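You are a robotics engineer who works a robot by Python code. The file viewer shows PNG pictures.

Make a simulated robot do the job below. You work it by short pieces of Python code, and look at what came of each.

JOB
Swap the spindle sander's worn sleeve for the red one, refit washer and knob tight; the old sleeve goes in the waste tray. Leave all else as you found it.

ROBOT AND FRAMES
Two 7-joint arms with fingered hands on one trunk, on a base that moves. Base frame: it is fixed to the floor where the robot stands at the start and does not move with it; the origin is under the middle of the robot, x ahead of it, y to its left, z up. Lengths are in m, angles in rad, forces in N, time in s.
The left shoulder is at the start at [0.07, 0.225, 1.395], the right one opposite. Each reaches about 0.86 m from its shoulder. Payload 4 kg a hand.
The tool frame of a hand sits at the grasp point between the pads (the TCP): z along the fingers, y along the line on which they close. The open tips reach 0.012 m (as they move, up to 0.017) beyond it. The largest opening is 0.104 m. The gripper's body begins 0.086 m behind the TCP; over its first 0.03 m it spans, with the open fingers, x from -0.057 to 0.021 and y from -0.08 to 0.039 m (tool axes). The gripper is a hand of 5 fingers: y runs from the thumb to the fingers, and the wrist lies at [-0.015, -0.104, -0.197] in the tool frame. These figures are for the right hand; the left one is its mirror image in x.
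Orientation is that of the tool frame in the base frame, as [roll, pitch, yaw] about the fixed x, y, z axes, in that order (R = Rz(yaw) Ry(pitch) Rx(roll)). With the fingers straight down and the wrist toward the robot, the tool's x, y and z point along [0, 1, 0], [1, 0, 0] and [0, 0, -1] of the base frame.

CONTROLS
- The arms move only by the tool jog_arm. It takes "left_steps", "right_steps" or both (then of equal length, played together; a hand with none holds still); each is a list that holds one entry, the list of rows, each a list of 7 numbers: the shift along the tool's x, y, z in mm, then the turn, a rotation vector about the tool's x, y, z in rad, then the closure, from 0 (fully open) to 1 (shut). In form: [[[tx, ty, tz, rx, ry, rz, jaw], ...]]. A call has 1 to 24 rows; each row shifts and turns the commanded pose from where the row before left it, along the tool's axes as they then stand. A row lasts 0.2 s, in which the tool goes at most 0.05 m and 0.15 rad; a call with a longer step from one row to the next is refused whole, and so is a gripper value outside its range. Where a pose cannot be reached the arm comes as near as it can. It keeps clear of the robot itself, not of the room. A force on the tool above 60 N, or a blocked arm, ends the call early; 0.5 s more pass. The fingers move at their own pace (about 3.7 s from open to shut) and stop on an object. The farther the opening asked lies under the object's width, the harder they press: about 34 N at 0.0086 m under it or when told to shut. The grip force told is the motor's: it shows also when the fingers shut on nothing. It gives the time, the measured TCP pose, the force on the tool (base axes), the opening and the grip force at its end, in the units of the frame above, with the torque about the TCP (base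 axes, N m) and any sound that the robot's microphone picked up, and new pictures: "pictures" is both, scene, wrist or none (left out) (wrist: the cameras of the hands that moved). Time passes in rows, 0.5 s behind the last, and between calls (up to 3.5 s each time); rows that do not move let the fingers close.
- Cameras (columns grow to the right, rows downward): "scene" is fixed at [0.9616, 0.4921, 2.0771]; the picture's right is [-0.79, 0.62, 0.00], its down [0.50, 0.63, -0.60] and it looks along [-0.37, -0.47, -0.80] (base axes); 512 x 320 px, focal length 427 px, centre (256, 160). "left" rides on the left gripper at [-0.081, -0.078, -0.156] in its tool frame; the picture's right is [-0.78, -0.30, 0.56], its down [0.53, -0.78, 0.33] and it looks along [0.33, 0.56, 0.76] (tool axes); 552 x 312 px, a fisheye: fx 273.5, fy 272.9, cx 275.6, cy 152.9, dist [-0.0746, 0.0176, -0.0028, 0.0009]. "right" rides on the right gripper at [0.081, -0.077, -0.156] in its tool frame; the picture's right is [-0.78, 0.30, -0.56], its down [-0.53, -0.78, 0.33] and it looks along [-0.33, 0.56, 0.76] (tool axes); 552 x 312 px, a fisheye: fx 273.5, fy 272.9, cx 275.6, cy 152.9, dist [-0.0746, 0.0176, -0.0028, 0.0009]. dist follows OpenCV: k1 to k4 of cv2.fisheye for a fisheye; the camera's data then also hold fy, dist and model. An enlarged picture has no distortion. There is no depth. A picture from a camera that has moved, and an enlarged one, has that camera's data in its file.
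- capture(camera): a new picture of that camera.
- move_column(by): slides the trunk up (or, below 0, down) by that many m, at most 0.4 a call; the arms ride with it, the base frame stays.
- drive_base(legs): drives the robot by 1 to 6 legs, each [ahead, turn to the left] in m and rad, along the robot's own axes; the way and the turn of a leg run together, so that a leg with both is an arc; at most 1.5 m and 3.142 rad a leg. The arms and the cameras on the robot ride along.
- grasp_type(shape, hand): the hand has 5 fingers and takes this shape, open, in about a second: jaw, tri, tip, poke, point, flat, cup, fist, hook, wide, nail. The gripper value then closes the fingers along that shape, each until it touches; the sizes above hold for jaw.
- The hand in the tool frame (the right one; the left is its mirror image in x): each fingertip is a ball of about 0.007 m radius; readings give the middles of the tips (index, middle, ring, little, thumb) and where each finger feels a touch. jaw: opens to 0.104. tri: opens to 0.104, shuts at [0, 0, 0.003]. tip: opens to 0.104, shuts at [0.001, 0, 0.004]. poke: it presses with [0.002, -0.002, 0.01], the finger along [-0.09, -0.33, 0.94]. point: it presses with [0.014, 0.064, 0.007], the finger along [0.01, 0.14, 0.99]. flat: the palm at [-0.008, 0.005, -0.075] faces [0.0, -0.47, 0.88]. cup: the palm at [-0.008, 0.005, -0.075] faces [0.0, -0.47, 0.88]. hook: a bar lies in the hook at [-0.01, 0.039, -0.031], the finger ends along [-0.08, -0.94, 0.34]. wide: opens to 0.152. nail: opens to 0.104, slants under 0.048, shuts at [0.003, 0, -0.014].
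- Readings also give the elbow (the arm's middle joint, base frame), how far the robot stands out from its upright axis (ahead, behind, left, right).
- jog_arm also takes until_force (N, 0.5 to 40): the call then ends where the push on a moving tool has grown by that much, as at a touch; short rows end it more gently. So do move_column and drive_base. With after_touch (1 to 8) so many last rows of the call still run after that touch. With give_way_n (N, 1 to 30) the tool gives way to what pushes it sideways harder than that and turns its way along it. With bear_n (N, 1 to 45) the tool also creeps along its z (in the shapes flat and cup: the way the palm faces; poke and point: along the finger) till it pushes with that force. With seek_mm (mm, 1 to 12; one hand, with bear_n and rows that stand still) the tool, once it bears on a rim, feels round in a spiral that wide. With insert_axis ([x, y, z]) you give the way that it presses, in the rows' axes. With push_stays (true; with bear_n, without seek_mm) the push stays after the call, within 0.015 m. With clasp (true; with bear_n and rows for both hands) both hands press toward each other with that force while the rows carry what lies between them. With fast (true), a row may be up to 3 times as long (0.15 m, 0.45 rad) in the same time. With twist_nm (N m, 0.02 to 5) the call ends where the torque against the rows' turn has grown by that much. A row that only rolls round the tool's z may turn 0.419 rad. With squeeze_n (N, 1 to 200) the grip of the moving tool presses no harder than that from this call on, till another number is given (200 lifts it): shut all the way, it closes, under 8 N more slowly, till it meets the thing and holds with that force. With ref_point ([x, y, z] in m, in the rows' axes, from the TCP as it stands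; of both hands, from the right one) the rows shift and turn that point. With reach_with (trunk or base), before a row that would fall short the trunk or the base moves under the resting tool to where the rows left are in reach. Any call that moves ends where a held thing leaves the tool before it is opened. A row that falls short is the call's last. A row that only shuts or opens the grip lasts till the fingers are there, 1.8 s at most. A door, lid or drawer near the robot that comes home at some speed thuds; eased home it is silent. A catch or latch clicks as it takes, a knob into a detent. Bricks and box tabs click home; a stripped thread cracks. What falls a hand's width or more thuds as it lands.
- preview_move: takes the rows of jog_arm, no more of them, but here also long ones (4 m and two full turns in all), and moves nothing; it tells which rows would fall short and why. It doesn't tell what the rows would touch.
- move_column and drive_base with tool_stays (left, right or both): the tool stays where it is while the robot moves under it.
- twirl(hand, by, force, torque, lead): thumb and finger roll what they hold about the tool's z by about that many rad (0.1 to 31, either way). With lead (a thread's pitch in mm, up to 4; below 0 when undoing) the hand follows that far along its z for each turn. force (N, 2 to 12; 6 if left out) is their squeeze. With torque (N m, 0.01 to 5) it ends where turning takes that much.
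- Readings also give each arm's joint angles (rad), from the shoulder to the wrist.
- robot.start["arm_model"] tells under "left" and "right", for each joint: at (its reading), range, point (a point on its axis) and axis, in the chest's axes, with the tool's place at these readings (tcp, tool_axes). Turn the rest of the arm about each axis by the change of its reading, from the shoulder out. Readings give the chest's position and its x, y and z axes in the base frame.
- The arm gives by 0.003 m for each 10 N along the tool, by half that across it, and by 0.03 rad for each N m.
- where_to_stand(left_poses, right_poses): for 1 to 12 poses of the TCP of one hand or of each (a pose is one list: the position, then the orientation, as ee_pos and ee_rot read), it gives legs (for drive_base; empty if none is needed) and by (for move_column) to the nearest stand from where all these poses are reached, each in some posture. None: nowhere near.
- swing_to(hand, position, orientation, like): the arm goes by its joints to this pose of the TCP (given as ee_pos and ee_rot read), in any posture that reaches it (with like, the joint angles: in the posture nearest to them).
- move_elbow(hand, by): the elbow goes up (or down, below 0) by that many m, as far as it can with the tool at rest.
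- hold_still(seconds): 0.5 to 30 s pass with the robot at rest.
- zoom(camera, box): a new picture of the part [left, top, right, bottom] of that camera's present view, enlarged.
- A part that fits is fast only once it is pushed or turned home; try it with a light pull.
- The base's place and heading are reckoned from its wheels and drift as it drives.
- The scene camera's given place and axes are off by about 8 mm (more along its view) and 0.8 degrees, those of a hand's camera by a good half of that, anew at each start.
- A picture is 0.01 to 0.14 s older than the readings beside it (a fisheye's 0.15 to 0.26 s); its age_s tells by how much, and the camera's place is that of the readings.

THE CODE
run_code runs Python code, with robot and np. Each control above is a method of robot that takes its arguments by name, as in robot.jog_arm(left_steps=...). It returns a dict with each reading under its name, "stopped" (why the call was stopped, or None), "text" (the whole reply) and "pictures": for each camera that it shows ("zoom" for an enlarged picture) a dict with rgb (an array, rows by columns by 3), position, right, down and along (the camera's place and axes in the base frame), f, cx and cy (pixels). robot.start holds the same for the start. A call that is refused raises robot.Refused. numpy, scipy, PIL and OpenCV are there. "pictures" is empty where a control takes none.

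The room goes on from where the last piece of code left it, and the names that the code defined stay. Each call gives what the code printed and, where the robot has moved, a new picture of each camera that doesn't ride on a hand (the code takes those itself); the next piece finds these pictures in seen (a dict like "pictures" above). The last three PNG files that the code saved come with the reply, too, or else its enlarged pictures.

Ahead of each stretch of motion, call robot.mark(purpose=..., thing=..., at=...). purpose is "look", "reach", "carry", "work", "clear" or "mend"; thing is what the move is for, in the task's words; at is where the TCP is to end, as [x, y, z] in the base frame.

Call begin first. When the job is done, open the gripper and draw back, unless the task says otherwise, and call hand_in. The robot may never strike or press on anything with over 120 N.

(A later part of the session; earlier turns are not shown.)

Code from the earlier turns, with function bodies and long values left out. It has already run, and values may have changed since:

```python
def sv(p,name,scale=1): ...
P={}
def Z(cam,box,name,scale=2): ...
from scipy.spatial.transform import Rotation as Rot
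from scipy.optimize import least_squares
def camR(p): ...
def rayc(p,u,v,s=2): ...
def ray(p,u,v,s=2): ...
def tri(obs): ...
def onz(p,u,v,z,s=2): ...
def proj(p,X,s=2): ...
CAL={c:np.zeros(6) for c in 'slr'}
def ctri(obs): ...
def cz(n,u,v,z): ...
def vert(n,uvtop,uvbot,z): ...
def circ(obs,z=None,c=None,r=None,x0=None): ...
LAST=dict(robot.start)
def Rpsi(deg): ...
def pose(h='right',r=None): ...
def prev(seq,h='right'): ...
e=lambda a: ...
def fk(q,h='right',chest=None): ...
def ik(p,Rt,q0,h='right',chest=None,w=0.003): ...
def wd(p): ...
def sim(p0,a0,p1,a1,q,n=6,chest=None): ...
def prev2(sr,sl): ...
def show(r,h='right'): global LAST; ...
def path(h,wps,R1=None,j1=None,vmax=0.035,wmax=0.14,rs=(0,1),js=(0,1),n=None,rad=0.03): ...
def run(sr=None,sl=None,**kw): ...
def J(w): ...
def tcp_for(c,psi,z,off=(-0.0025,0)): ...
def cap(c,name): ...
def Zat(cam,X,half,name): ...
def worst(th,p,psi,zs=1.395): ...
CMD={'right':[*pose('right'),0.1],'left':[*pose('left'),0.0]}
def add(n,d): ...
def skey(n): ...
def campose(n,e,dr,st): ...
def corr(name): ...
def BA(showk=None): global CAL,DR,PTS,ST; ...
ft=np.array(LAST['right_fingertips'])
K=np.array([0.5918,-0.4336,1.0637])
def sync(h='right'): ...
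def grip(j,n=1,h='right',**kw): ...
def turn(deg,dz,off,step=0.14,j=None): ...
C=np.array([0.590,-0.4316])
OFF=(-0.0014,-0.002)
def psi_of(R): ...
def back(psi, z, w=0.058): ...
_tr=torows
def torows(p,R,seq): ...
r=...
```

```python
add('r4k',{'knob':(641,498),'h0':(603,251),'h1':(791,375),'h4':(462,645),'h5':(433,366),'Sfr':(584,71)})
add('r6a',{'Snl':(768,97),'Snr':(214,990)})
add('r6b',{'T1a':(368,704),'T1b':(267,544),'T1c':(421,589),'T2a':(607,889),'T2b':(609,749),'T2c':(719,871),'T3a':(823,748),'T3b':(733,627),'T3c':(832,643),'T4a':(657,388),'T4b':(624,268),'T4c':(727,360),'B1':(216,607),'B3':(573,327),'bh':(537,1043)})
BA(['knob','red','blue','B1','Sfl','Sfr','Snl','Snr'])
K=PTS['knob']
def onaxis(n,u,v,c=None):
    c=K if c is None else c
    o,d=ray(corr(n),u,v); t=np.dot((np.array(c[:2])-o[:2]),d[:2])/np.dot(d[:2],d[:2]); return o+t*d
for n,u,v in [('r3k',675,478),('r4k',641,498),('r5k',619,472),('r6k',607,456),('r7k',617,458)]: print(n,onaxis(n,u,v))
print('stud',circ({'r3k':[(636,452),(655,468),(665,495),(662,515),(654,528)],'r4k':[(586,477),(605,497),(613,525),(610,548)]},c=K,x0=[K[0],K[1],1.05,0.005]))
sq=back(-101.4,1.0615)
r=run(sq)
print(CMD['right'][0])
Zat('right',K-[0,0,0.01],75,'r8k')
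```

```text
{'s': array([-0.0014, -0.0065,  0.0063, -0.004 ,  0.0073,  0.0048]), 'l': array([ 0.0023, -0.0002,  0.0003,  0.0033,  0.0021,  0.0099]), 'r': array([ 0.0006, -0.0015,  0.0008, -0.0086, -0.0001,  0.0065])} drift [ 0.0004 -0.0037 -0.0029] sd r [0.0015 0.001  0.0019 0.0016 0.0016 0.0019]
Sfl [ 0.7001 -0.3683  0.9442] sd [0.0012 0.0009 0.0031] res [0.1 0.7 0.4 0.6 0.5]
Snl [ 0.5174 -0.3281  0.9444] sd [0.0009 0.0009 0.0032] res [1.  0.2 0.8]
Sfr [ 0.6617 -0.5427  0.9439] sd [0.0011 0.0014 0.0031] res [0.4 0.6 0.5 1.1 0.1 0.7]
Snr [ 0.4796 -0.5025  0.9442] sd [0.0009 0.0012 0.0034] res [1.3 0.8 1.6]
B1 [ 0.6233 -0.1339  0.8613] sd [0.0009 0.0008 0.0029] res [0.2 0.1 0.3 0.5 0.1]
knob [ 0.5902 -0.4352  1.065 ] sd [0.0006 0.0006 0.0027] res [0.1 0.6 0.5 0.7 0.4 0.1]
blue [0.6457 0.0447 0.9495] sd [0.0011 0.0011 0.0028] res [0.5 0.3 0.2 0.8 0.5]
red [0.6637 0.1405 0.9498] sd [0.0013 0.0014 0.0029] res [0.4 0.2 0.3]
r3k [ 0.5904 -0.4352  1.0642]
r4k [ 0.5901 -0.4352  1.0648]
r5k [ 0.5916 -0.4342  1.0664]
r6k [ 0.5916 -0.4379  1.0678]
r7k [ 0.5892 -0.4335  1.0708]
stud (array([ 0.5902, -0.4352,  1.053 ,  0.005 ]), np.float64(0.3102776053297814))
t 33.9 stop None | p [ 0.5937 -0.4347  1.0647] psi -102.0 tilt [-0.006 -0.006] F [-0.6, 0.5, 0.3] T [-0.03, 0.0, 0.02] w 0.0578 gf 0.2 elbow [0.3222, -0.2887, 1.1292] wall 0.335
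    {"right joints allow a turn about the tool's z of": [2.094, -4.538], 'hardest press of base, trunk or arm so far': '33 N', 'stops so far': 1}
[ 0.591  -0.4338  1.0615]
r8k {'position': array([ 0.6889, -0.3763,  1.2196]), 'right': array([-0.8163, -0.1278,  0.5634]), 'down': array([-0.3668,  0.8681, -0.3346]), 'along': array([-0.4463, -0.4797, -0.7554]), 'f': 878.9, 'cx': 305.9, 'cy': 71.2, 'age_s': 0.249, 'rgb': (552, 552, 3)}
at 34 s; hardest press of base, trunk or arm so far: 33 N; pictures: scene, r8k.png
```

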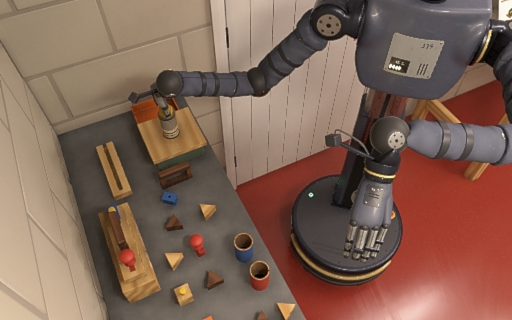

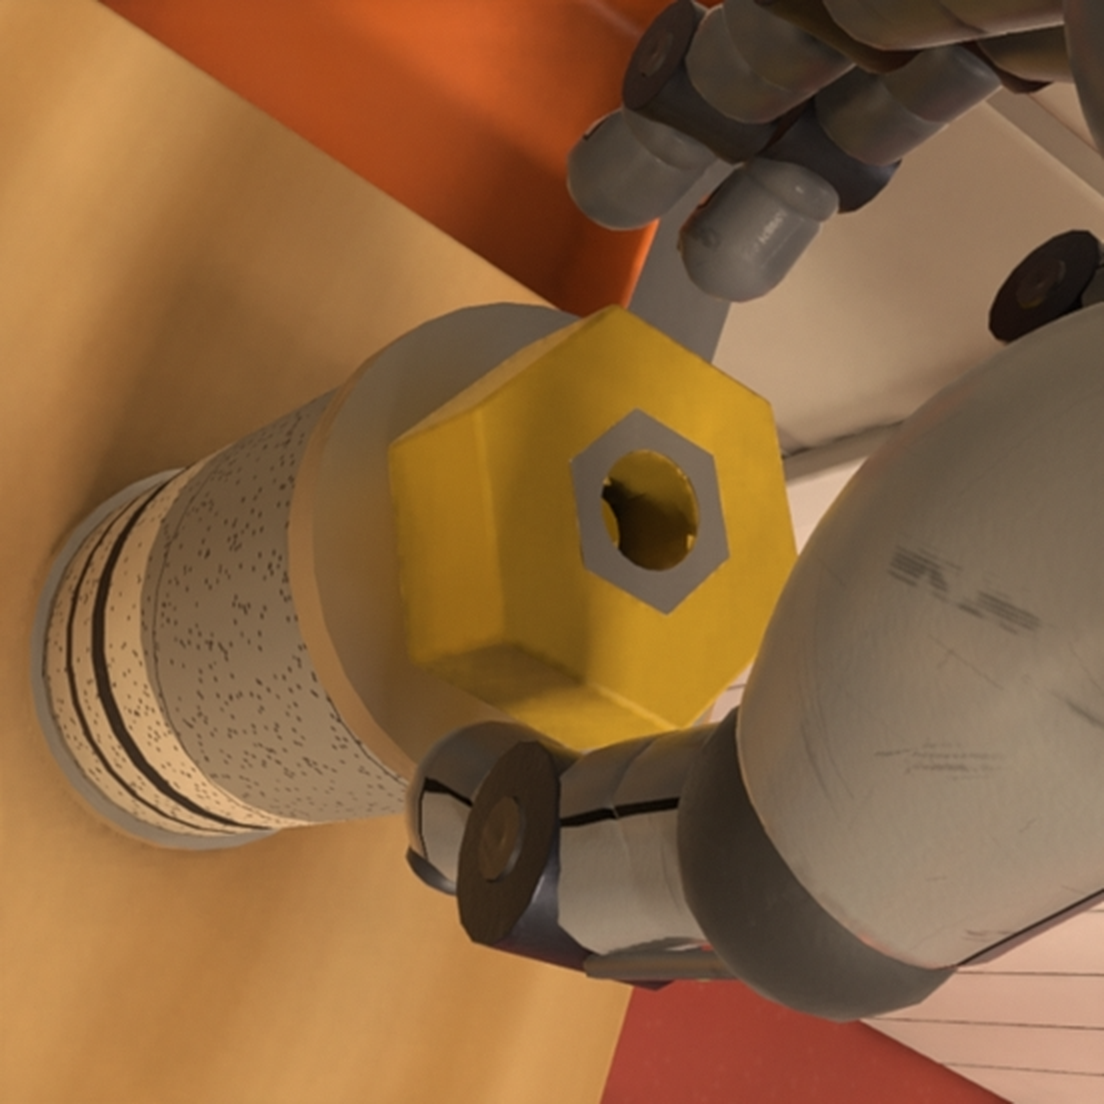

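```python
import inspect
p,R=pose(); pc=P['r8k']
MC=R.inv().apply(np.array(pc['position'])-p); MR=R.inv().as_matrix()@camR(pc); print(MC,MR)
def tray_(n,u,v,e=None):
    e=ER if e is None else e
    return MC+MR@e[:3], MR@Rot.from_rotvec(e[3:]).apply(rayc(P[n],u,v))
ER=np.zeros(6)
def hexfit(n,cen,cs,rad=0.0226):
    # cs: {index:(u,v)}; corner 0 lies toward +x,+y of the tool
    rs={i:tray_(n,*uv) for i,uv in cs.items()}; o,d=tray_(n,*cen)
    def f(x):
        r=list(2*((o+d*(x[2]-o[2])/d[2])[:2]-x[:2]))
        for i,(a,b) in rs.items():
            an=np.radians(60+60*i)+x[3]; r+=list((a+b*(x[2]-a[2])/b[2])[:2]-x[:2]-rad*np.array([np.cos(an),np.sin(an)]))
        return np.array(r)*1000
    s=least_squares(f,[0,0,0,0],x_scale=0.01); return s.x[:3]*1000,round(np.degrees(s.x[3]),1),np.abs(s.fun).max().round(2)
for ER in [np.zeros(6),CAL['r'],np.array([-0.0004,-0.001,0.0004,-0.0012,-0.0029,0.0025])]:
    print(hexfit('r3k',(675,478),{0:(653,280),1:(808,374),2:(832,568),3:(693,692),4:(519,597),5:(505,377)}))
    print(hexfit('r4k',(641,498),{0:(603,251),1:(791,375),4:(462,645),5:(433,366)}))
    print(hexfit('r6k',(607,456),{0:(577,249),1:(733,352),4:(452,575),5:(433,344)}))
    print(hexfit('r7k',(617,458),{0:(586,250),1:(741,352),4:(467,581),5:(443,351)}))
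    print(hexfit('r8k',(650,510),{0:(616,305),1:(771,404),3:(682,730),4:(504,638),5:(478,407)}))
    for uv,t in [((620,177),LAST['right_fingertips'][0]),((735,248),LAST['right_fingertips'][1])]:
        o,d=tray_('r8k',*uv); print(o+d*(0.0042-o[2])/d[2],t)
    for uv,t in [((900,-1),ft[0]),((1019,80),ft[1])]:
        o,d=tray_('r3k',*uv); print(o+d*(0.0042-o[2])/d[2],t)
```

```text
[ 0.0802 -0.0758 -0.1559] [[-0.7745 -0.538  -0.3327]
 [ 0.2994 -0.7751  0.5565]
 [-0.5573  0.3314  0.7614]]
(array([-4.9517, -0.6398, 40.2241]), np.float64(0.4), np.float64(0.34))
(array([-2.6222,  0.4242, -7.3132]), np.float64(0.1), np.float64(0.33))
(array([-2.5015,  0.1629, -7.8444]), np.float64(0.8), np.float64(0.39))
(array([-3.5632, -0.2871, -7.1246]), np.float64(-0.1), np.float64(0.25))
(array([-6.4332, -0.6172, -2.2558]), np.float64(-1.0), np.float64(0.3))
[0.0076 0.0377 0.0042] [0.0089, 0.0355, 0.0041]
[-0.0103  0.0387  0.0042] [-0.0086, 0.036, 0.0037]
[0.0062 0.0451 0.0042] [0.0074 0.0416 0.0037]
[-0.011   0.0454  0.0042] [-0.0091  0.0414  0.0049]
(array([-5.5017, -0.5056, 40.6965]), np.float64(0.9), np.float64(0.36))
(array([-3.3131,  0.8821, -6.7282]), np.float64(0.6), np.float64(0.34))
(array([-3.1927,  0.6262, -7.2571]), np.float64(1.3), np.float64(0.4))
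(array([-4.2507,  0.1611, -6.5384]), np.float64(0.4), np.float64(0.27))
(array([-7.0697, -0.27  , -1.7592]), np.float64(-0.5), np.float64(0.35))
[0.0069 0.0378 0.0042] [0.0089, 0.0355, 0.0041]
[-0.0109  0.0386  0.0042] [-0.0086, 0.036, 0.0037]
[0.0055 0.0451 0.0042] [0.0074 0.0416 0.0037]
[-0.0116  0.0452  0.0042] [-0.0091  0.0414  0.0049]
(array([-3.7972, -0.1494, 41.0223]), np.float64(0.5), np.float64(0.35))
(array([-1.6648,  1.0455, -6.4909]), np.float64(0.2), np.float64(0.32))
(array([-1.5477,  0.7872, -7.0191]), np.float64(0.9), np.float64(0.38))
(array([-2.6062,  0.3317, -6.2993]), np.float64(-0.0), np.float64(0.26))
(array([-5.4299, -0.0484, -1.4811]), np.float64(-0.9), np.float64(0.32))
[0.0089 0.0378 0.0042] [0.0089, 0.0355, 0.0041]
[-0.0088  0.0387  0.0042] [-0.0086, 0.036, 0.0037]
[0.0076 0.0451 0.0042] [0.0074 0.0416 0.0037]
[-0.0095  0.0453  0.0042] [-0.0091  0.0414  0.0049]
at 34 s; hardest press of base, trunk or arm so far: 33 N; pictures: none, as the robot has not moved
```

```python
ER=np.zeros(6); MC=MC+[0.0014,-0.0028,0]
C=np.array([0.5898,-0.4315]); OFF=(-0.0012,-0.0022)
sync(); CMD['right'][1]=Rot.from_rotvec([0.002,-0.003,0])*CMD['right'][1]; print(CMD['right'][1].apply([0,0,1]))
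ZK=1.0605
sq=path('right',[tcp_for(C,-101.4,ZK,OFF)],Rpsi(-101.4),J(0.05),n=2); sq.append((sq[-1][0],sq[-1][1],1.0))
r=run(sq)
print(r['right_gripper_width'])
if abs(r['right_gripper_width']-0.032)<0.005:
    r=run(turn(180,0.003,OFF,step=0.145),twist_nm=0.8)
Zat('right',K-[0,0,0.01],75,'r9k')
```

```text
[-0.0035 -0.0044 -1.    ]
t 36.1 stop None | p [ 0.5905 -0.4351  1.0583] psi -101.4 tilt [-0.007 -0.006] F [0.3, -0.8, 0.4] T [0.03, -0.03, 0.0] w 0.033 gf 20.0 elbow [0.3178, -0.287, 1.1263] wall 0.335
    {'right_touch': [[0.0078, 0.0169, 0.0044], [-0.0092, 0.0177, 0.0029], None, None, [0.0005, -0.0232, 0.0035]], "right joints allow a turn about the tool's z of": [2.094, -4.538], 'hardest press of base, trunk or arm so far': '33 N', 'stops so far': 1}
0.033
t 41.0 stop None | p [ 0.5894 -0.4296  1.0599] psi 78.8 tilt [-0.002 -0.001] F [-0.3, 4.0, -3.6] T [0.09, -0.02, -0.01] w 0.0316 gf 19.6 elbow [0.2942, -0.4155, 1.2433] wall 0.205
    {'right_touch': [[0.008, 0.0174, 0.0042], [-0.0078, 0.0168, 0.0035], None, None, [0.0001, -0.0228, 0.0022]], "right joints allow a turn about the tool's z of": [5.411, -1.571], 'hardest press of base, trunk or arm so far': '33 N', 'stops so far': 1}
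r9k {'position': array([ 0.4953, -0.4905,  1.2171]), 'right': array([0.8195, 0.1395, 0.5557]), 'down': array([ 0.3725, -0.8667, -0.3317]), 'along': array([ 0.4354,  0.4789, -0.7623]), 'f': 874.7, 'cx': 305.7, 'cy': 60.4, 'age_s': 0.217, 'rgb': (552, 552, 3)}
at 41 s; hardest press of base, trunk or arm so far: 33 N; pictures: scene, r9k.png
```

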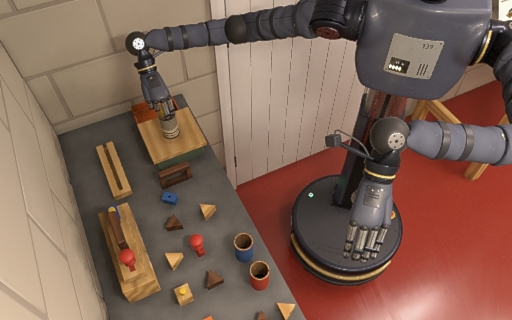

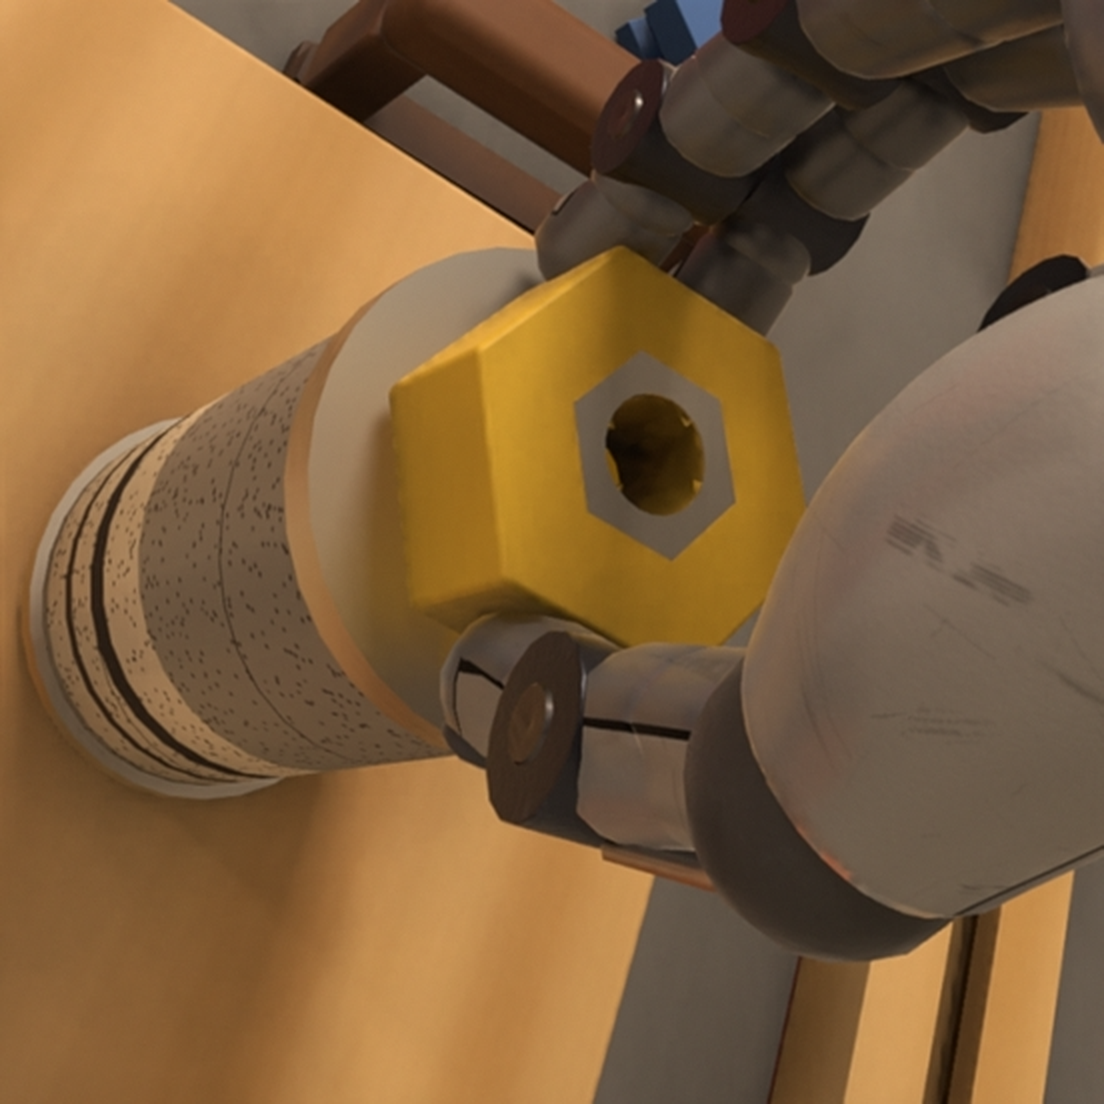

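```python
def back(psi,z,w=0.058):
    p0,R0,_=CMD['right']; j=J(w); d=np.radians(psi-psi_of(R0)); sq=[(p0,R0,j)]
    n=int(np.ceil((abs(d)-0.3)/0.3)); st=np.r_[0.1,[(abs(d)-0.3)/n]*n]*np.sign(d); a=0
    for s in st: a+=s; sq.append((p0,R0*Rot.from_rotvec([0,0,-a]),j))
    tg=tcp_for(C,psi,z,OFF); Ra=sq[-1][1]; rv=(Ra.inv()*Rpsi(psi)).as_rotvec()
    for s in (0.62,1): sq.append((p0+(tg-p0)*s,Ra*Rot.from_rotvec(rv*s),j))
    return sq
TOT=480
for i in range(3):
    ZK+=0.0011
    sq=back(-101.4,ZK); sq.append((sq[-1][0],sq[-1][1],1.0))
    r=run(sq)
    if r['stopped'] or abs(r['right_gripper_width']-0.032)>0.004: break
    z0=r['right_ee_pos'][2]
    r=run(turn(180,0.0035,OFF,step=0.145),twist_nm=0.8); TOT+=180
    print('TOT',TOT,'rise',r['right_ee_pos'][2]-z0)
    if r['stopped'] or r['right_wrist_force'][2]>-1.8: break
Zat('right',K-[0,0,0.01],75,'r10k')
```

```text
t 47.7 stop None | p [ 0.5895 -0.4347  1.0598] psi -101.1 tilt [ 0.    -0.003] F [0.6, -0.5, 0.4] T [0.01, -0.01, 0.03] w 0.0321 gf 19.9 elbow [0.3173, -0.2901, 1.1272] wall 0.332
    {'right_touch': [[0.0092, 0.0175, 0.0041], [-0.0097, 0.016, 0.0037], None, None, [-0.0001, -0.0239, 0.0036]], "right joints allow a turn about the tool's z of": [2.094, -4.538], 'hardest press of base, trunk or arm so far': '33 N', 'stops so far': 1}
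t 52.6 stop None | p [ 0.5901 -0.4291  1.0613] psi 78.9 tilt [ 0.004 -0.002] F [3.0, 4.7, -5.2] T [0.09, -0.05, -0.01] w 0.03 gf 20.0 elbow [0.2966, -0.4202, 1.2456] wall 0.201
    {'right_touch': [[0.0093, 0.0169, 0.0044], [-0.008, 0.016, 0.0046], None, None, [-0.0003, -0.0232, 0.0025]], "right joints allow a turn about the tool's z of": [5.411, -1.571], 'hardest press of base, trunk or arm so far': '33 N', 'stops so far': 1}
TOT 660 rise 0.0014999999999998348
t 59.3 stop None | p [ 0.5906 -0.4344  1.0616] psi -100.9 tilt [-0.002 -0.01 ] F [-0.2, -0.7, -0.2] T [0.01, 0.01, 0.07] w 0.0314 gf 19.7 elbow [0.3123, -0.294, 1.1285] wall 0.327
    {'right_touch': [[0.008, 0.0153, 0.0046], [-0.0089, 0.0173, 0.004], None, None, [0.0002, -0.0239, 0.003]], "right joints allow a turn about the tool's z of": [2.094, -4.538], 'hardest press of base, trunk or arm so far': '33 N', 'stops so far': 1}
t 64.1 stop None | p [ 0.589  -0.4284  1.0638] psi 78.7 tilt [0.002 0.   ] F [-0.4, 5.5, -3.6] T [0.1, 0.01, -0.05] w 0.0293 gf 20.0 elbow [0.2954, -0.419, 1.2453] wall 0.202
    {'right_touch': [[0.0081, 0.0161, 0.004], [-0.0098, 0.017, 0.0043], None, None, [-0.0014, -0.0232, 0.0031]], "right joints allow a turn about the tool's z of": [5.411, -1.571], 'hardest press of base, trunk or arm so far': '33 N', 'stops so far': 1}
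TOT 840 rise 0.0021999999999999797
t 70.8 stop None | p [ 0.5912 -0.4355  1.0643] psi -101.1 tilt [-0.003 -0.004] F [0.9, -1.4, 0.9] T [0.02, -0.02, 0.04] w 0.03 gf 19.9 elbow [0.3167, -0.2886, 1.1285] wall 0.334
    {'right_touch': [[0.0093, 0.0154, 0.0044], [-0.0091, 0.017, 0.0034], None, None, [-0.0003, -0.0241, 0.0031]], "right joints allow a turn about the tool's z of": [2.094, -4.538], 'hardest press of base, trunk or arm so far': '33 N', 'stops so far': 1}
t 75.6 stop None | p [ 0.589  -0.4292  1.0665] psi 78.7 tilt [0.002 0.001] F [-0.1, 4.9, -4.8] T [0.08, -0.01, -0.01] w 0.029 gf 19.8 elbow [0.2933, -0.4174, 1.2445] wall 0.203
    {'right_touch': [[0.0093, 0.0165, 0.0038], [-0.0086, 0.0166, 0.0044], None, None, [-0.0005, -0.0226, 0.0023]], "right joints allow a turn about the tool's z of": [5.411, -1.571], 'hardest press of base, trunk or arm so far': '33 N', 'stops so far': 1}
TOT 1020 rise 0.0021999999999999797
r10k {'position': array([ 0.4948, -0.4896,  1.2223]), 'right': array([0.8186, 0.1358, 0.5581]), 'down': array([ 0.371 , -0.8668, -0.3332]), 'along': array([ 0.4385,  0.4798, -0.76  ]), 'f': 867.0, 'cx': 321.6, 'cy': 49.4, 'age_s': 0.224, 'rgb': (552, 552, 3)}
at 76 s; hardest press of base, trunk or arm so far: 33 N; pictures: scene, r10k.png
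```

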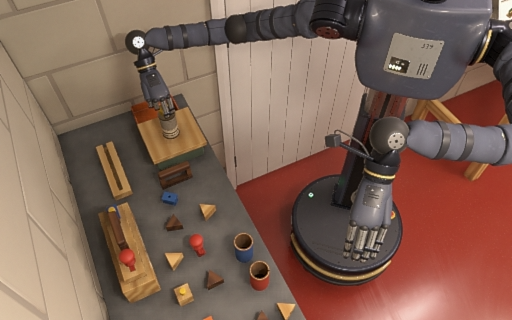

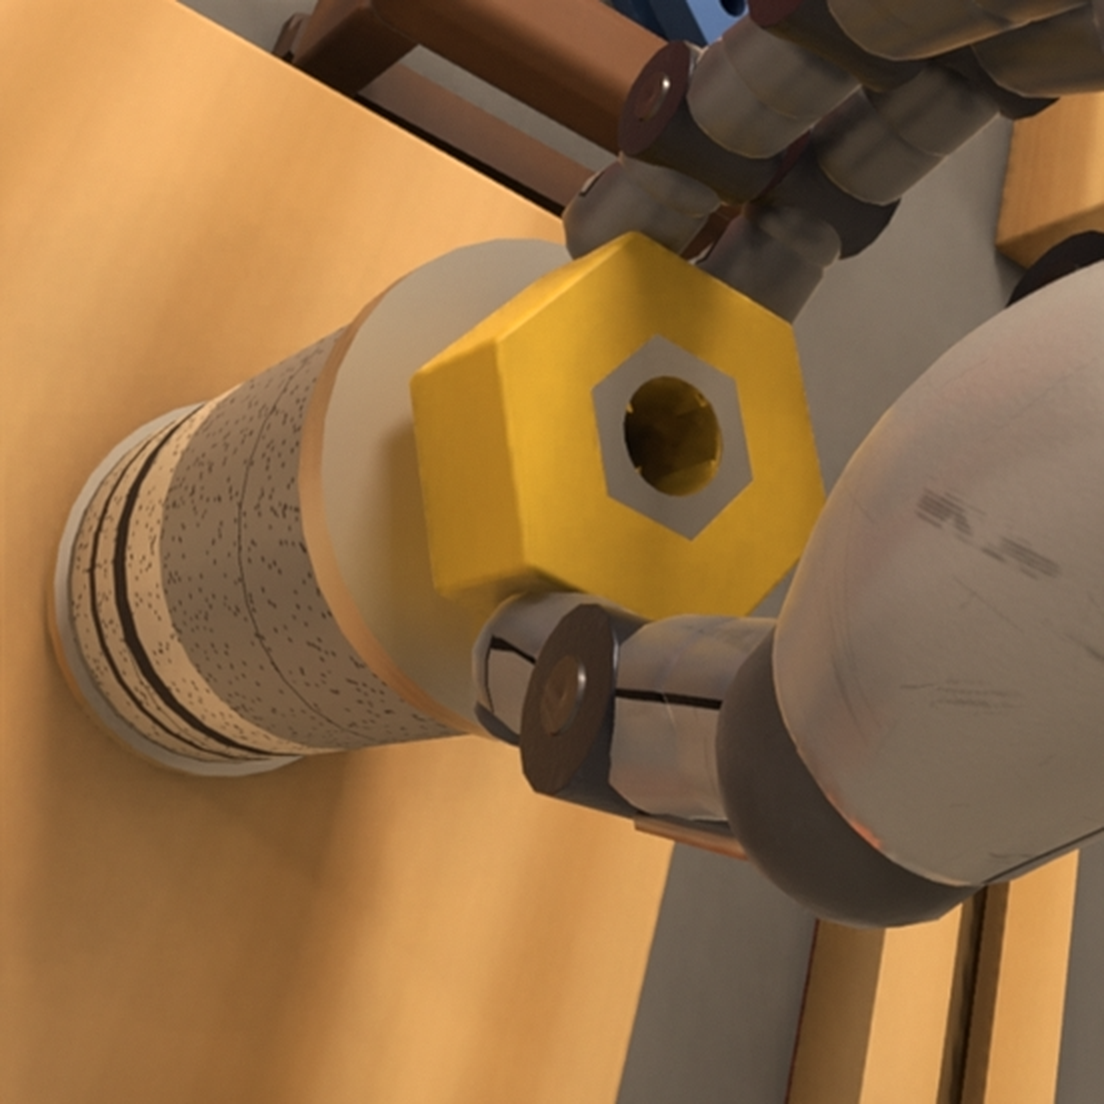

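```python
def tcirc(n,pts,r=None,c=None,z=None,x0=(0,0,0.01,0.029)):
    rs=[tray_(n,*uv) for uv in pts]
    def un(x): return (x[:2] if c is None else np.array(c[:2])),(x[2] if z is None else z),(x[3] if r is None else r)
    def f(x):
        cc,zz,rr=un(x); return np.array([np.linalg.norm((o+d*(zz-o[2])/d[2])[:2]-cc)-rr for o,d in rs])*1000
    s=least_squares(f,np.array(x0,float),x_scale=0.01); cc,zz,rr=un(s.x); return np.r_[cc,zz,rr]*1000,np.abs(s.fun).max().round(2)
a=hexfit('r4k',(641,498),{0:(603,251),1:(791,375),4:(462,645),5:(433,366)}); w4=[(239,550),(250,650),(300,755),(370,815),(262,400),(330,300),(470,246)]
print(a,tcirc('r4k',w4,c=a[0]/1000),tcirc('r4k',[(211,550),(225,660),(280,765),(350,825)],c=a[0]/1000,r=0.0294))
a=hexfit('r10k',(673,436),{0:(637,231),1:(794,327),4:(526,564),5:(496,338)}); w10=[(322,470),(335,555),(375,640),(440,703),(345,360),(400,280),(500,239)]
print(a,tcirc('r10k',w10,c=a[0]/1000),tcirc('r10k',[(299,470),(312,560),(355,650),(420,715)],c=a[0]/1000,r=0.0294))
```

```text
(array([-1.2222, -2.3758, -7.3132]), np.float64(0.1), np.float64(0.33)) (array([-1.2222, -2.3758, 13.9554, 28.9852]), np.float64(0.76)) (array([-1.2222, -2.3758, 18.5595, 29.4   ]), np.float64(0.5))
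(array([-0.8874, -3.4011, -6.3182]), np.float64(-2.0), np.float64(0.29)) (array([-0.8874, -3.4011, 18.626 , 28.6871]), np.float64(0.21)) (array([-0.8874, -3.4011, 23.0489, 29.4   ]), np.float64(0.26))
at 76 s; hardest press of base, trunk or arm so far: 33 N; pictures: none, as the robot has not moved
```

```python
for i in range(4):
    ZK+=0.0005
    sq=back(-101.4,ZK); sq.append((sq[-1][0],sq[-1][1],1.0))
    r=run(sq)
    if r['stopped'] or abs(r['right_gripper_width']-0.031)>0.005: break
    z0=r['right_ee_pos'][2]
    r=run(turn(180,0.0035,(-0.0012,-0.0027),step=0.145),twist_nm=0.8); TOT+=180
    print('TOT',TOT,'rise',r['right_ee_pos'][2]-z0)
    if r['stopped'] or r['right_wrist_force'][2]>-1.8: break
Zat('right',K-[0,0,0.01],75,'r11k')
```

```text
t 82.8 stop None | p [ 0.5901 -0.4347  1.0653] psi -100.8 tilt [ 0.002 -0.002] F [1.6, 1.8, -1.5] T [-0.01, -0.02, 0.04] w 0.0317 gf 20.1 elbow [0.3153, -0.2875, 1.1299] wall 0.334
    {'right_touch': [[0.0078, 0.0168, 0.0044], [-0.0087, 0.0181, 0.0035], None, None, [0.0001, -0.0222, 0.0029]], "right joints allow a turn about the tool's z of": [2.269, -4.538], 'hardest press of base, trunk or arm so far': '33 N', 'stops so far': 1}
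t 87.6 stop None | p [ 0.5884 -0.4304  1.0667] psi 78.6 tilt [-0.001  0.003] F [0.1, 2.8, -7.5] T [0.08, 0.01, 0.0] w 0.0306 gf 20.2 elbow [0.2935, -0.4161, 1.2451] wall 0.204
    {'right_touch': [[0.0086, 0.0187, 0.0042], [-0.0083, 0.0188, 0.0036], None, None, [-0.0012, -0.0215, 0.003]], "right joints allow a turn about the tool's z of": [5.411, -1.571], 'hardest press of base, trunk or arm so far': '33 N', 'stops so far': 1}
TOT 1200 rise 0.0014000000000000679
t 94.5 stop None | p [ 0.5896 -0.4355  1.068 ] psi -101.0 tilt [-0.002 -0.003] F [-0.7, -0.9, 0.1] T [0.0, -0.02, -0.03] w 0.0315 gf 20.0 elbow [0.317, -0.286, 1.1252] wall 0.336
    {'right_touch': [[0.0075, 0.016, 0.0041], [-0.0091, 0.0158, 0.0042], None, None, [-0.0002, -0.0247, 0.0027]], "right joints allow a turn about the tool's z of": [2.269, -4.538], 'hardest press of base, trunk or arm so far': '33 N', 'stops so far': 1}
t 99.3 stop None | p [ 0.5904 -0.428   1.0698] psi 78.7 tilt [ 0.008 -0.   ] F [1.4, 3.0, -3.9] T [0.06, -0.05, -0.04] w 0.0307 gf 20.4 elbow [0.2919, -0.417, 1.2401] wall 0.203
    {'right_touch': [[0.0081, 0.0161, 0.0039], [-0.0091, 0.0173, 0.0035], None, None, [0.0002, -0.0225, 0.0032]], "right joints allow a turn about the tool's z of": [5.411, -1.571], 'hardest press of base, trunk or arm so far': '33 N', 'stops so far': 1}
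TOT 1380 rise 0.0018000000000000238
t 106.0 stop None | p [ 0.5907 -0.434   1.0691] psi -101.2 tilt [-0.001 -0.005] F [1.1, 0.7, 0.1] T [0.02, -0.03, 0.03] w 0.0324 gf 20.4 elbow [0.3221, -0.2823, 1.1255] wall 0.341
    {'right_touch': [[0.0078, 0.0175, 0.004], [-0.0089, 0.0182, 0.0038], None, None, [-0.0005, -0.0229, 0.0027]], "right joints allow a turn about the tool's z of": [2.269, -4.538], 'hardest press of base, trunk or arm so far': '33 N', 'stops so far': 1}
t 111.0 stop None | p [ 0.5884 -0.4276  1.0739] psi 78.5 tilt [ 0.001 -0.003] F [-0.5, -0.6, -0.6] T [0.07, 0.01, 0.01] w 0.031 gf 20.2 elbow [0.2991, -0.4149, 1.2409] wall 0.206
    {'right_touch': [[0.0087, 0.0164, 0.0042], [-0.0093, 0.0179, 0.0034], None, None, [-0.0004, -0.0233, 0.003]], "right joints allow a turn about the tool's z of": [5.411, -1.571], 'hardest press of base, trunk or arm so far': '33 N', 'stops so far': 1}
TOT 1560 rise 0.0048000000000001375
r11k {'position': array([ 0.4919, -0.4883,  1.2291]), 'right': array([0.819 , 0.1363, 0.5573]), 'down': array([ 0.369 , -0.8689, -0.3299]), 'along': array([ 0.4393,  0.4759, -0.7619]), 'f': 860.7, 'cx': 329.3, 'cy': 42.5, 'age_s': 0.238, 'rgb': (552, 552, 3)}
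at 111 s; hardest press of base, trunk or arm so far: 33 N; pictures: scene, r11k.png
```

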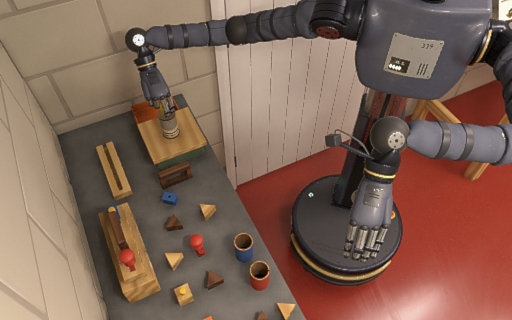

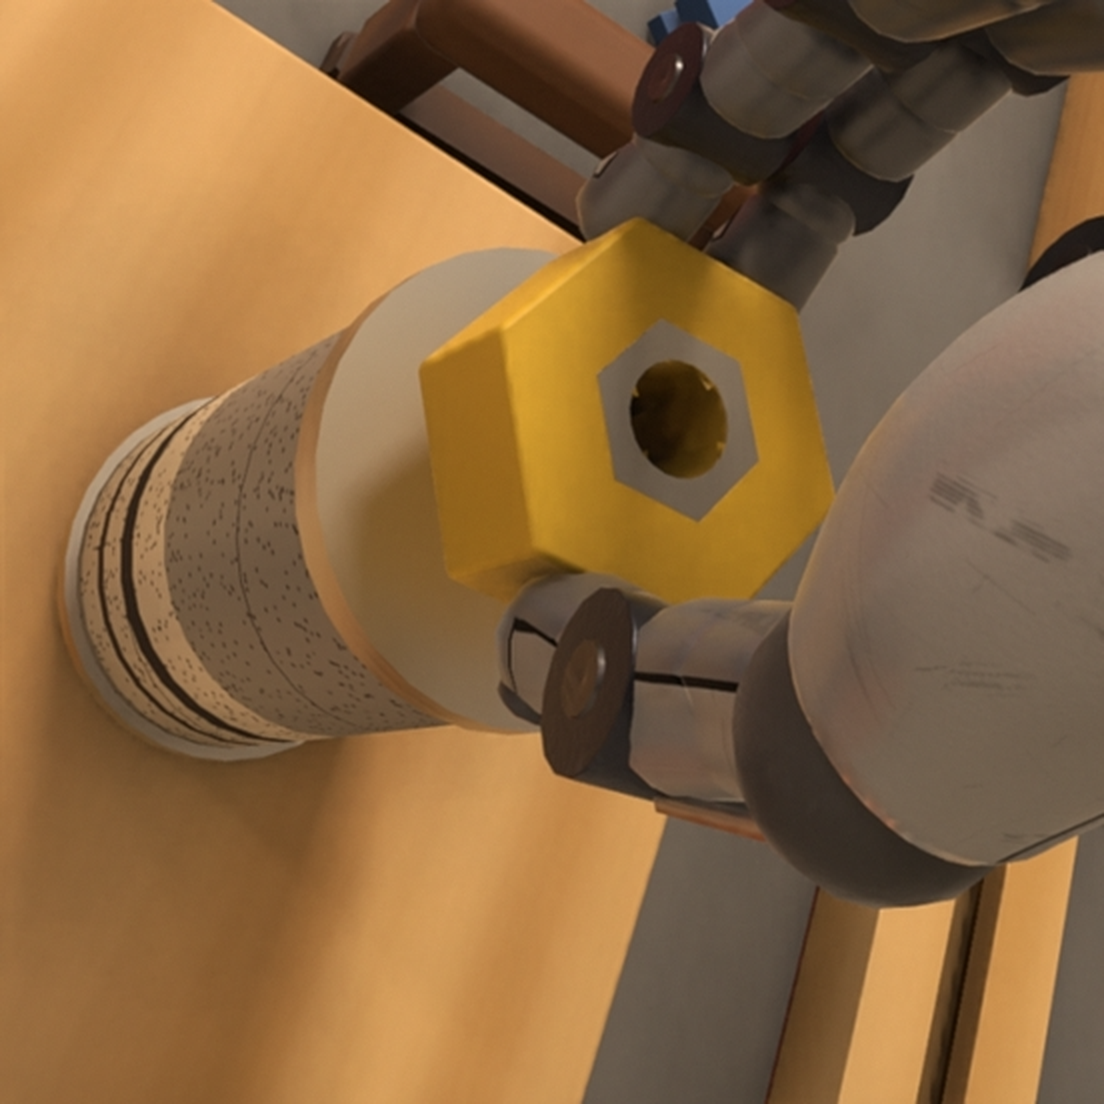

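```python
a=hexfit('r11k',(678,419),{0:(638,218),1:(797,308),4:(535,549),5:(501,326)}); print(a)
print(CMD['right'][0],pose()[0])
PARK=np.array([0.568,-0.195])
robot.mark(purpose='carry',thing='knob',at=[0.568,-0.195,0.876])
sync(); p0=CMD['right'][0]
r=run(path('right',[p0+[0,0,0.008]],vmax=0.005),until_force=6)
if not r['stopped']:
    tg=tcp_for(PARK,0,0.892,OFF)
    sq=path('right',[p0+[0,0,0.03],[0.578,-0.30,1.10],[tg[0],tg[1],1.0],tg],Rpsi(0),rs=(0.05,0.75),rad=0.05,vmax=0.033)
    print(len(sq),prev(sq)['text'][:80])
    r=run(sq)
    if not r['stopped']:
        r=run(path('right',[tg-[0,0,0.026]],vmax=0.003),until_force=2.5)
Zat('right',[*PARK,0.87],85,'r12k'); Zat('scene',[*C,1.04],27,'s12k'); Zat('scene',[*PARK,0.88],27,'s12p')
```

```text
(array([-0.4559, -3.2644, -4.9197]), np.float64(-3.2), np.float64(0.44))
[ 0.5893 -0.4281  1.0688] [ 0.5884 -0.4276  1.0739]
t 111.9 stop None | p [ 0.5881 -0.4281  1.0813] psi 78.6 tilt [ 0.001 -0.005] F [-0.1, 1.1, -0.5] T [0.0, 0.04, 0.02] w 0.031 gf 20.2 elbow [0.2938, -0.4186, 1.2398] wall 0.202
    {'right_touch': [[0.0091, 0.0164, 0.004], [-0.0087, 0.0183, 0.0045], None, None, [-0.0006, -0.0236, 0.0033]], "right joints allow a turn about the tool's z of": [2.967, -1.571], 'hardest press of base, trunk or arm so far': '33 N', 'stops so far': 1}
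17 every row is in reach
right fingertips at the last pose, as now bent (base frame
t 115.7 stop None | p [ 0.5677 -0.1985  0.8907] psi 0.4 tilt [-0.007 -0.004] F [0.9, -0.3, -0.1] T [-0.02, 0.02, -0.02] w 0.0305 gf 20.0 elbow [0.1586, -0.2692, 1.0902] wall 0.320
    {'right_touch': [[0.0087, 0.0168, 0.0041], [-0.0088, 0.0174, 0.0043], None, None, [0.0005, -0.0228, 0.0035]], "right joints allow a turn about the tool's z of": [3.665, -3.665], 'hardest press of base, trunk or arm so far': '33 N', 'stops so far': 1}
t 117.9 stop stopped in row 8 (right hand): the force on the tool changed by as much as was asked; the commanded pose now lies on the row's line, as far along as the tool got | p [ 0.5691 -0.1968  0.8767] psi 0.5 tilt [-0.007 -0.001] F [0.0, -0.2, 1.7] T [-0.01, -0.04, -0.01] w 0.0306 gf 20.4 elbow [0.1584, -0.2632, 1.0889] wall 0.326
    {'right_touch': [[0.0088, 0.0169, 0.0036], [-0.0091, 0.0182, 0.0045], None, None, [-0.0008, -0.0235, 0.0029]], "right joints allow a turn about the tool's z of": [3.665, -3.665], 'hardest press of base, trunk or arm so far': '33 N', 'stops so far': 1, 'stopped in row 8 (right hand)': "the force on the tool changed by as much as was asked; the commanded pose now lies on the row's line, as far along as the tool got"}
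r12k {'position': array([ 0.4915, -0.1157,  1.0341]), 'right': array([ 0.3041, -0.7729,  0.5569]), 'down': array([-0.7754, -0.5405, -0.3266]), 'along': array([ 0.5534, -0.3325, -0.7637]), 'f': 757.1, 'cx': 313.7, 'cy': 101.7, 'age_s': 0.245, 'rgb': (552, 552, 3)}
s12k {'position': array([0.9616, 0.4921, 2.0771]), 'right': array([-0.7854,  0.619 ,  0.    ]), 'down': array([ 0.4972,  0.6307, -0.5958]), 'along': array([-0.3688, -0.4679, -0.8031]), 'f': 2532.9, 'cx': 783.4, 'cy': 432.6, 'age_s': 0.108, 'rgb': (320, 512, 3)}
s12p {'position': array([0.9616, 0.4921, 2.0771]), 'right': array([-0.7854,  0.619 ,  0.    ]), 'down': array([ 0.4972,  0.6307, -0.5958]), 'along': array([-0.3688, -0.4679, -0.8031]), 'f': 2532.9, 'cx': 481.2, 'cy': 11.9, 'age_s': 0.108, 'rgb': (320, 512, 3)}
at 118 s; hardest press of base, trunk or arm so far: 33 N; pictures: scene, r12k.png, s12k.png, s12p.png
```

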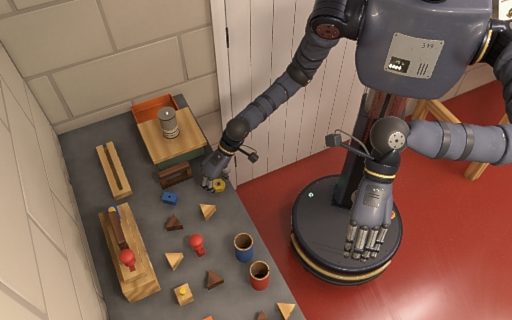

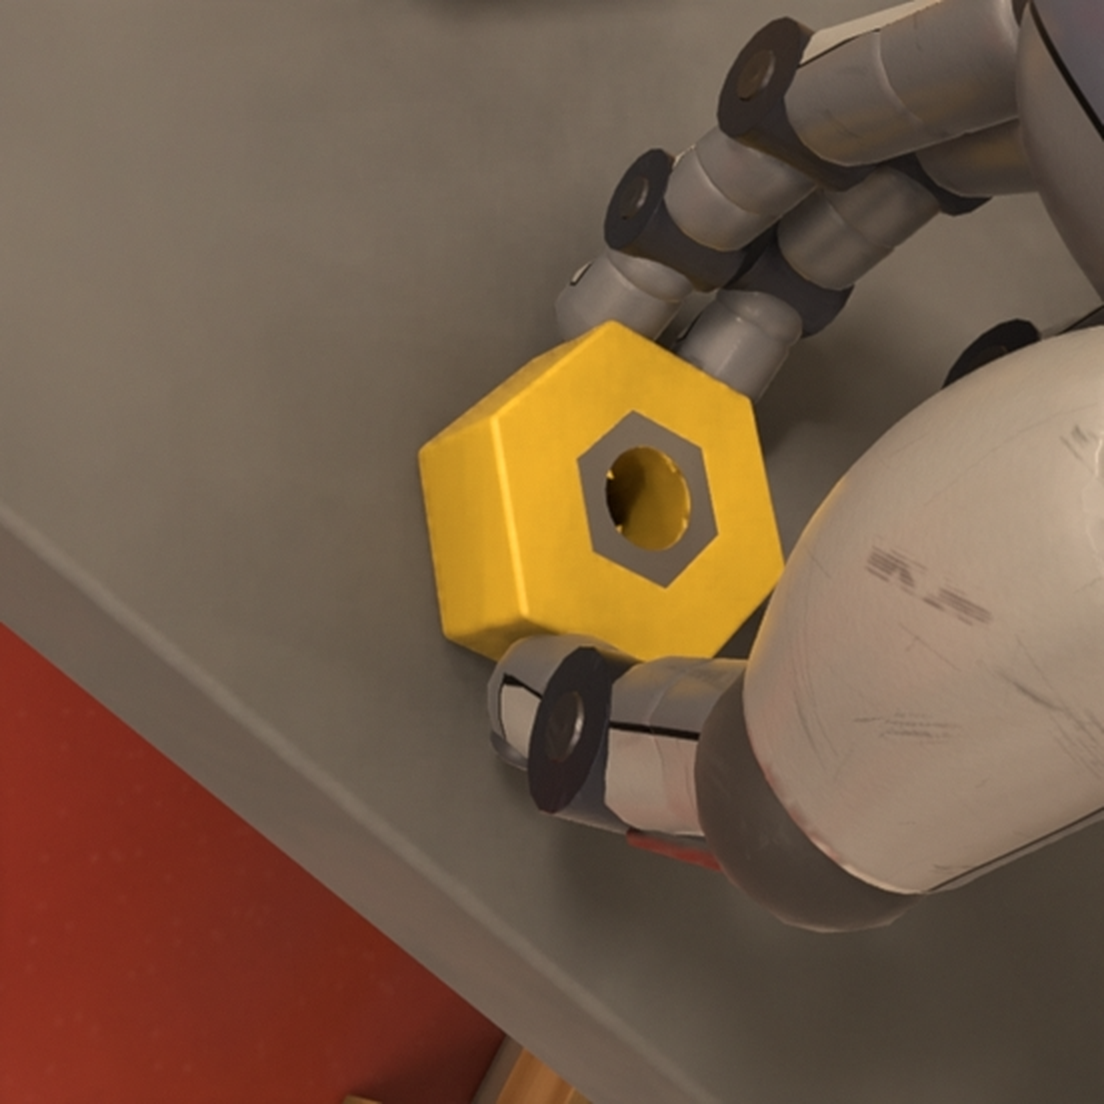

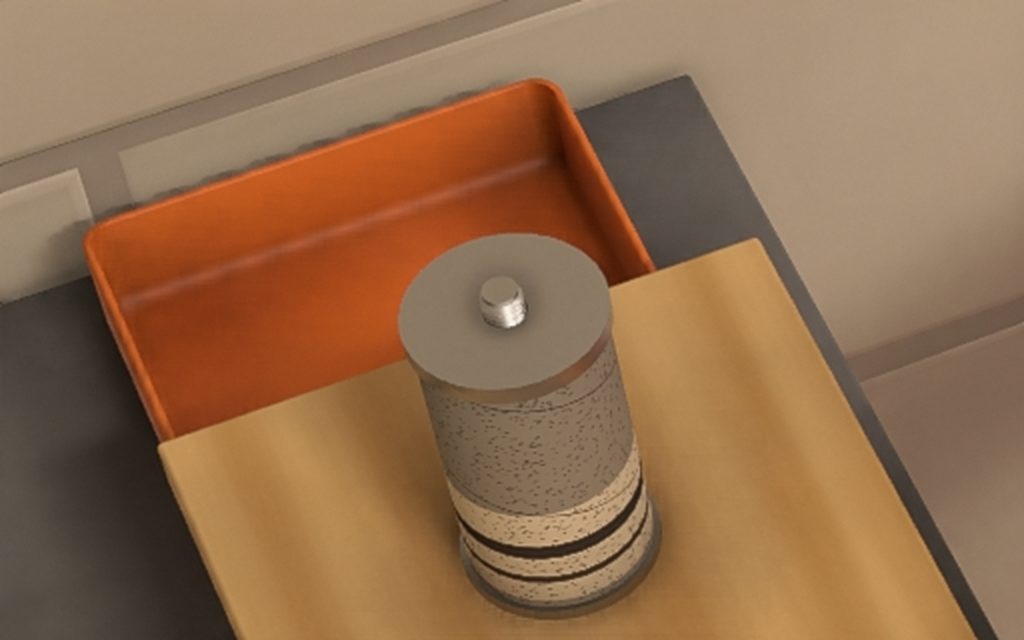

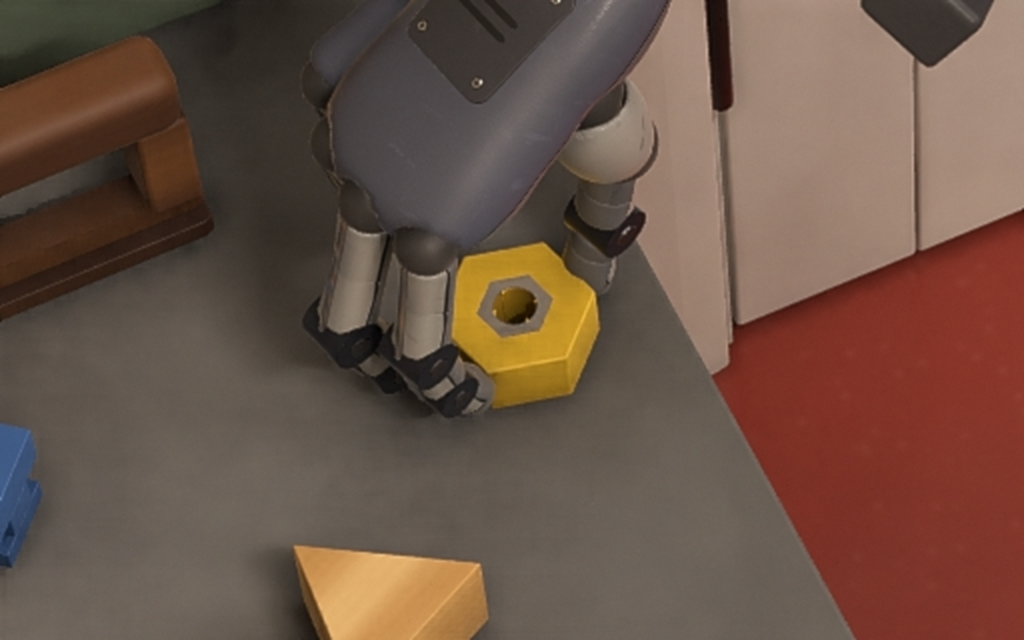

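```python
a=hexfit('r12k',(648,498),{0:(612,320),1:(751,398),2:(784,568),4:(524,613),5:(494,416)}); print(a)
p,R=pose(); KP=p+R.apply(a[0]/1000); print('knob parked',KP)
robot.mark(purpose='clear',thing='knob',at=[float(p[0]),float(p[1]),0.95])
p0=CMD['right'][0]
r=grip(J(0.055),1)
robot.mark(purpose='reach',thing='washer',at=[0.590,-0.4315,1.047])
OW=(-0.0005,-0.002)
tg=tcp_for(C,-15,1.068,OW)
sq=path('right',[p0+[0,0,0.12],[0.583,-0.33,1.095],tg+[0,0,0.027],tg],Rpsi(-15),J(0.076),rs=(0.2,0.85),js=(0.15,0.7),rad=0.05)
print(len(sq)); r=run(sq)
Zat('right',[*C,1.04],75,'r13k'); Zat('scene',[*C,1.05],27,'s13k')
```

```text
(array([-1.3831, -2.5247, -4.0073]), np.float64(-3.7), np.float64(0.39))
knob parked [ 0.5666 -0.1982  0.8807]
t 119.8 stop None | p [ 0.5688 -0.1969  0.8764] psi 0.4 tilt [-0.006 -0.001] F [0.3, -0.3, 0.8] T [-0.01, 0.01, 0.04] w 0.0545 gf 0.0 elbow [0.1584, -0.2632, 1.0889] wall 0.326
    {'left_mean force': [0.09, -0.06, 0.02], 'right_mean force': [0.16, -0.04, 0.02], "right joints allow a turn about the tool's z of": [3.665, -3.665], 'hardest press of base, trunk or arm so far': '33 N', 'stops so far': 1}
16
t 123.3 stop None | p [ 0.5888 -0.4289  1.0691] psi -15.2 tilt [0.001 0.003] F [-0.5, 0.6, 0.4] T [0.01, 0.04, -0.01] w 0.0747 gf 0.1 elbow [0.2068, -0.3521, 1.1394] wall 0.249
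    {"right joints allow a turn about the tool's z of": [3.665, -3.142], 'hardest press of base, trunk or arm so far': '33 N', 'stops so far': 1}
r13k {'position': array([ 0.5372, -0.3304,  1.2244]), 'right': array([ 0.0844, -0.8287,  0.5533]), 'down': array([-0.8886, -0.3138, -0.3345]), 'along': array([ 0.4509, -0.4634, -0.7629]), 'f': 863.5, 'cx': 348.6, 'cy': 56.3, 'age_s': 0.221, 'rgb': (552, 552, 3)}
s13k {'position': array([0.9616, 0.4921, 2.0771]), 'right': array([-0.7854,  0.619 ,  0.    ]), 'down': array([ 0.4972,  0.6307, -0.5958]), 'along': array([-0.3688, -0.4679, -0.8031]), 'f': 2532.9, 'cx': 789.3, 'cy': 444.4, 'age_s': 0.084, 'rgb': (320, 512, 3)}
at 123 s; hardest press of base, trunk or arm so far: 33 N; pictures: scene, r13k.png, s13k.png
```

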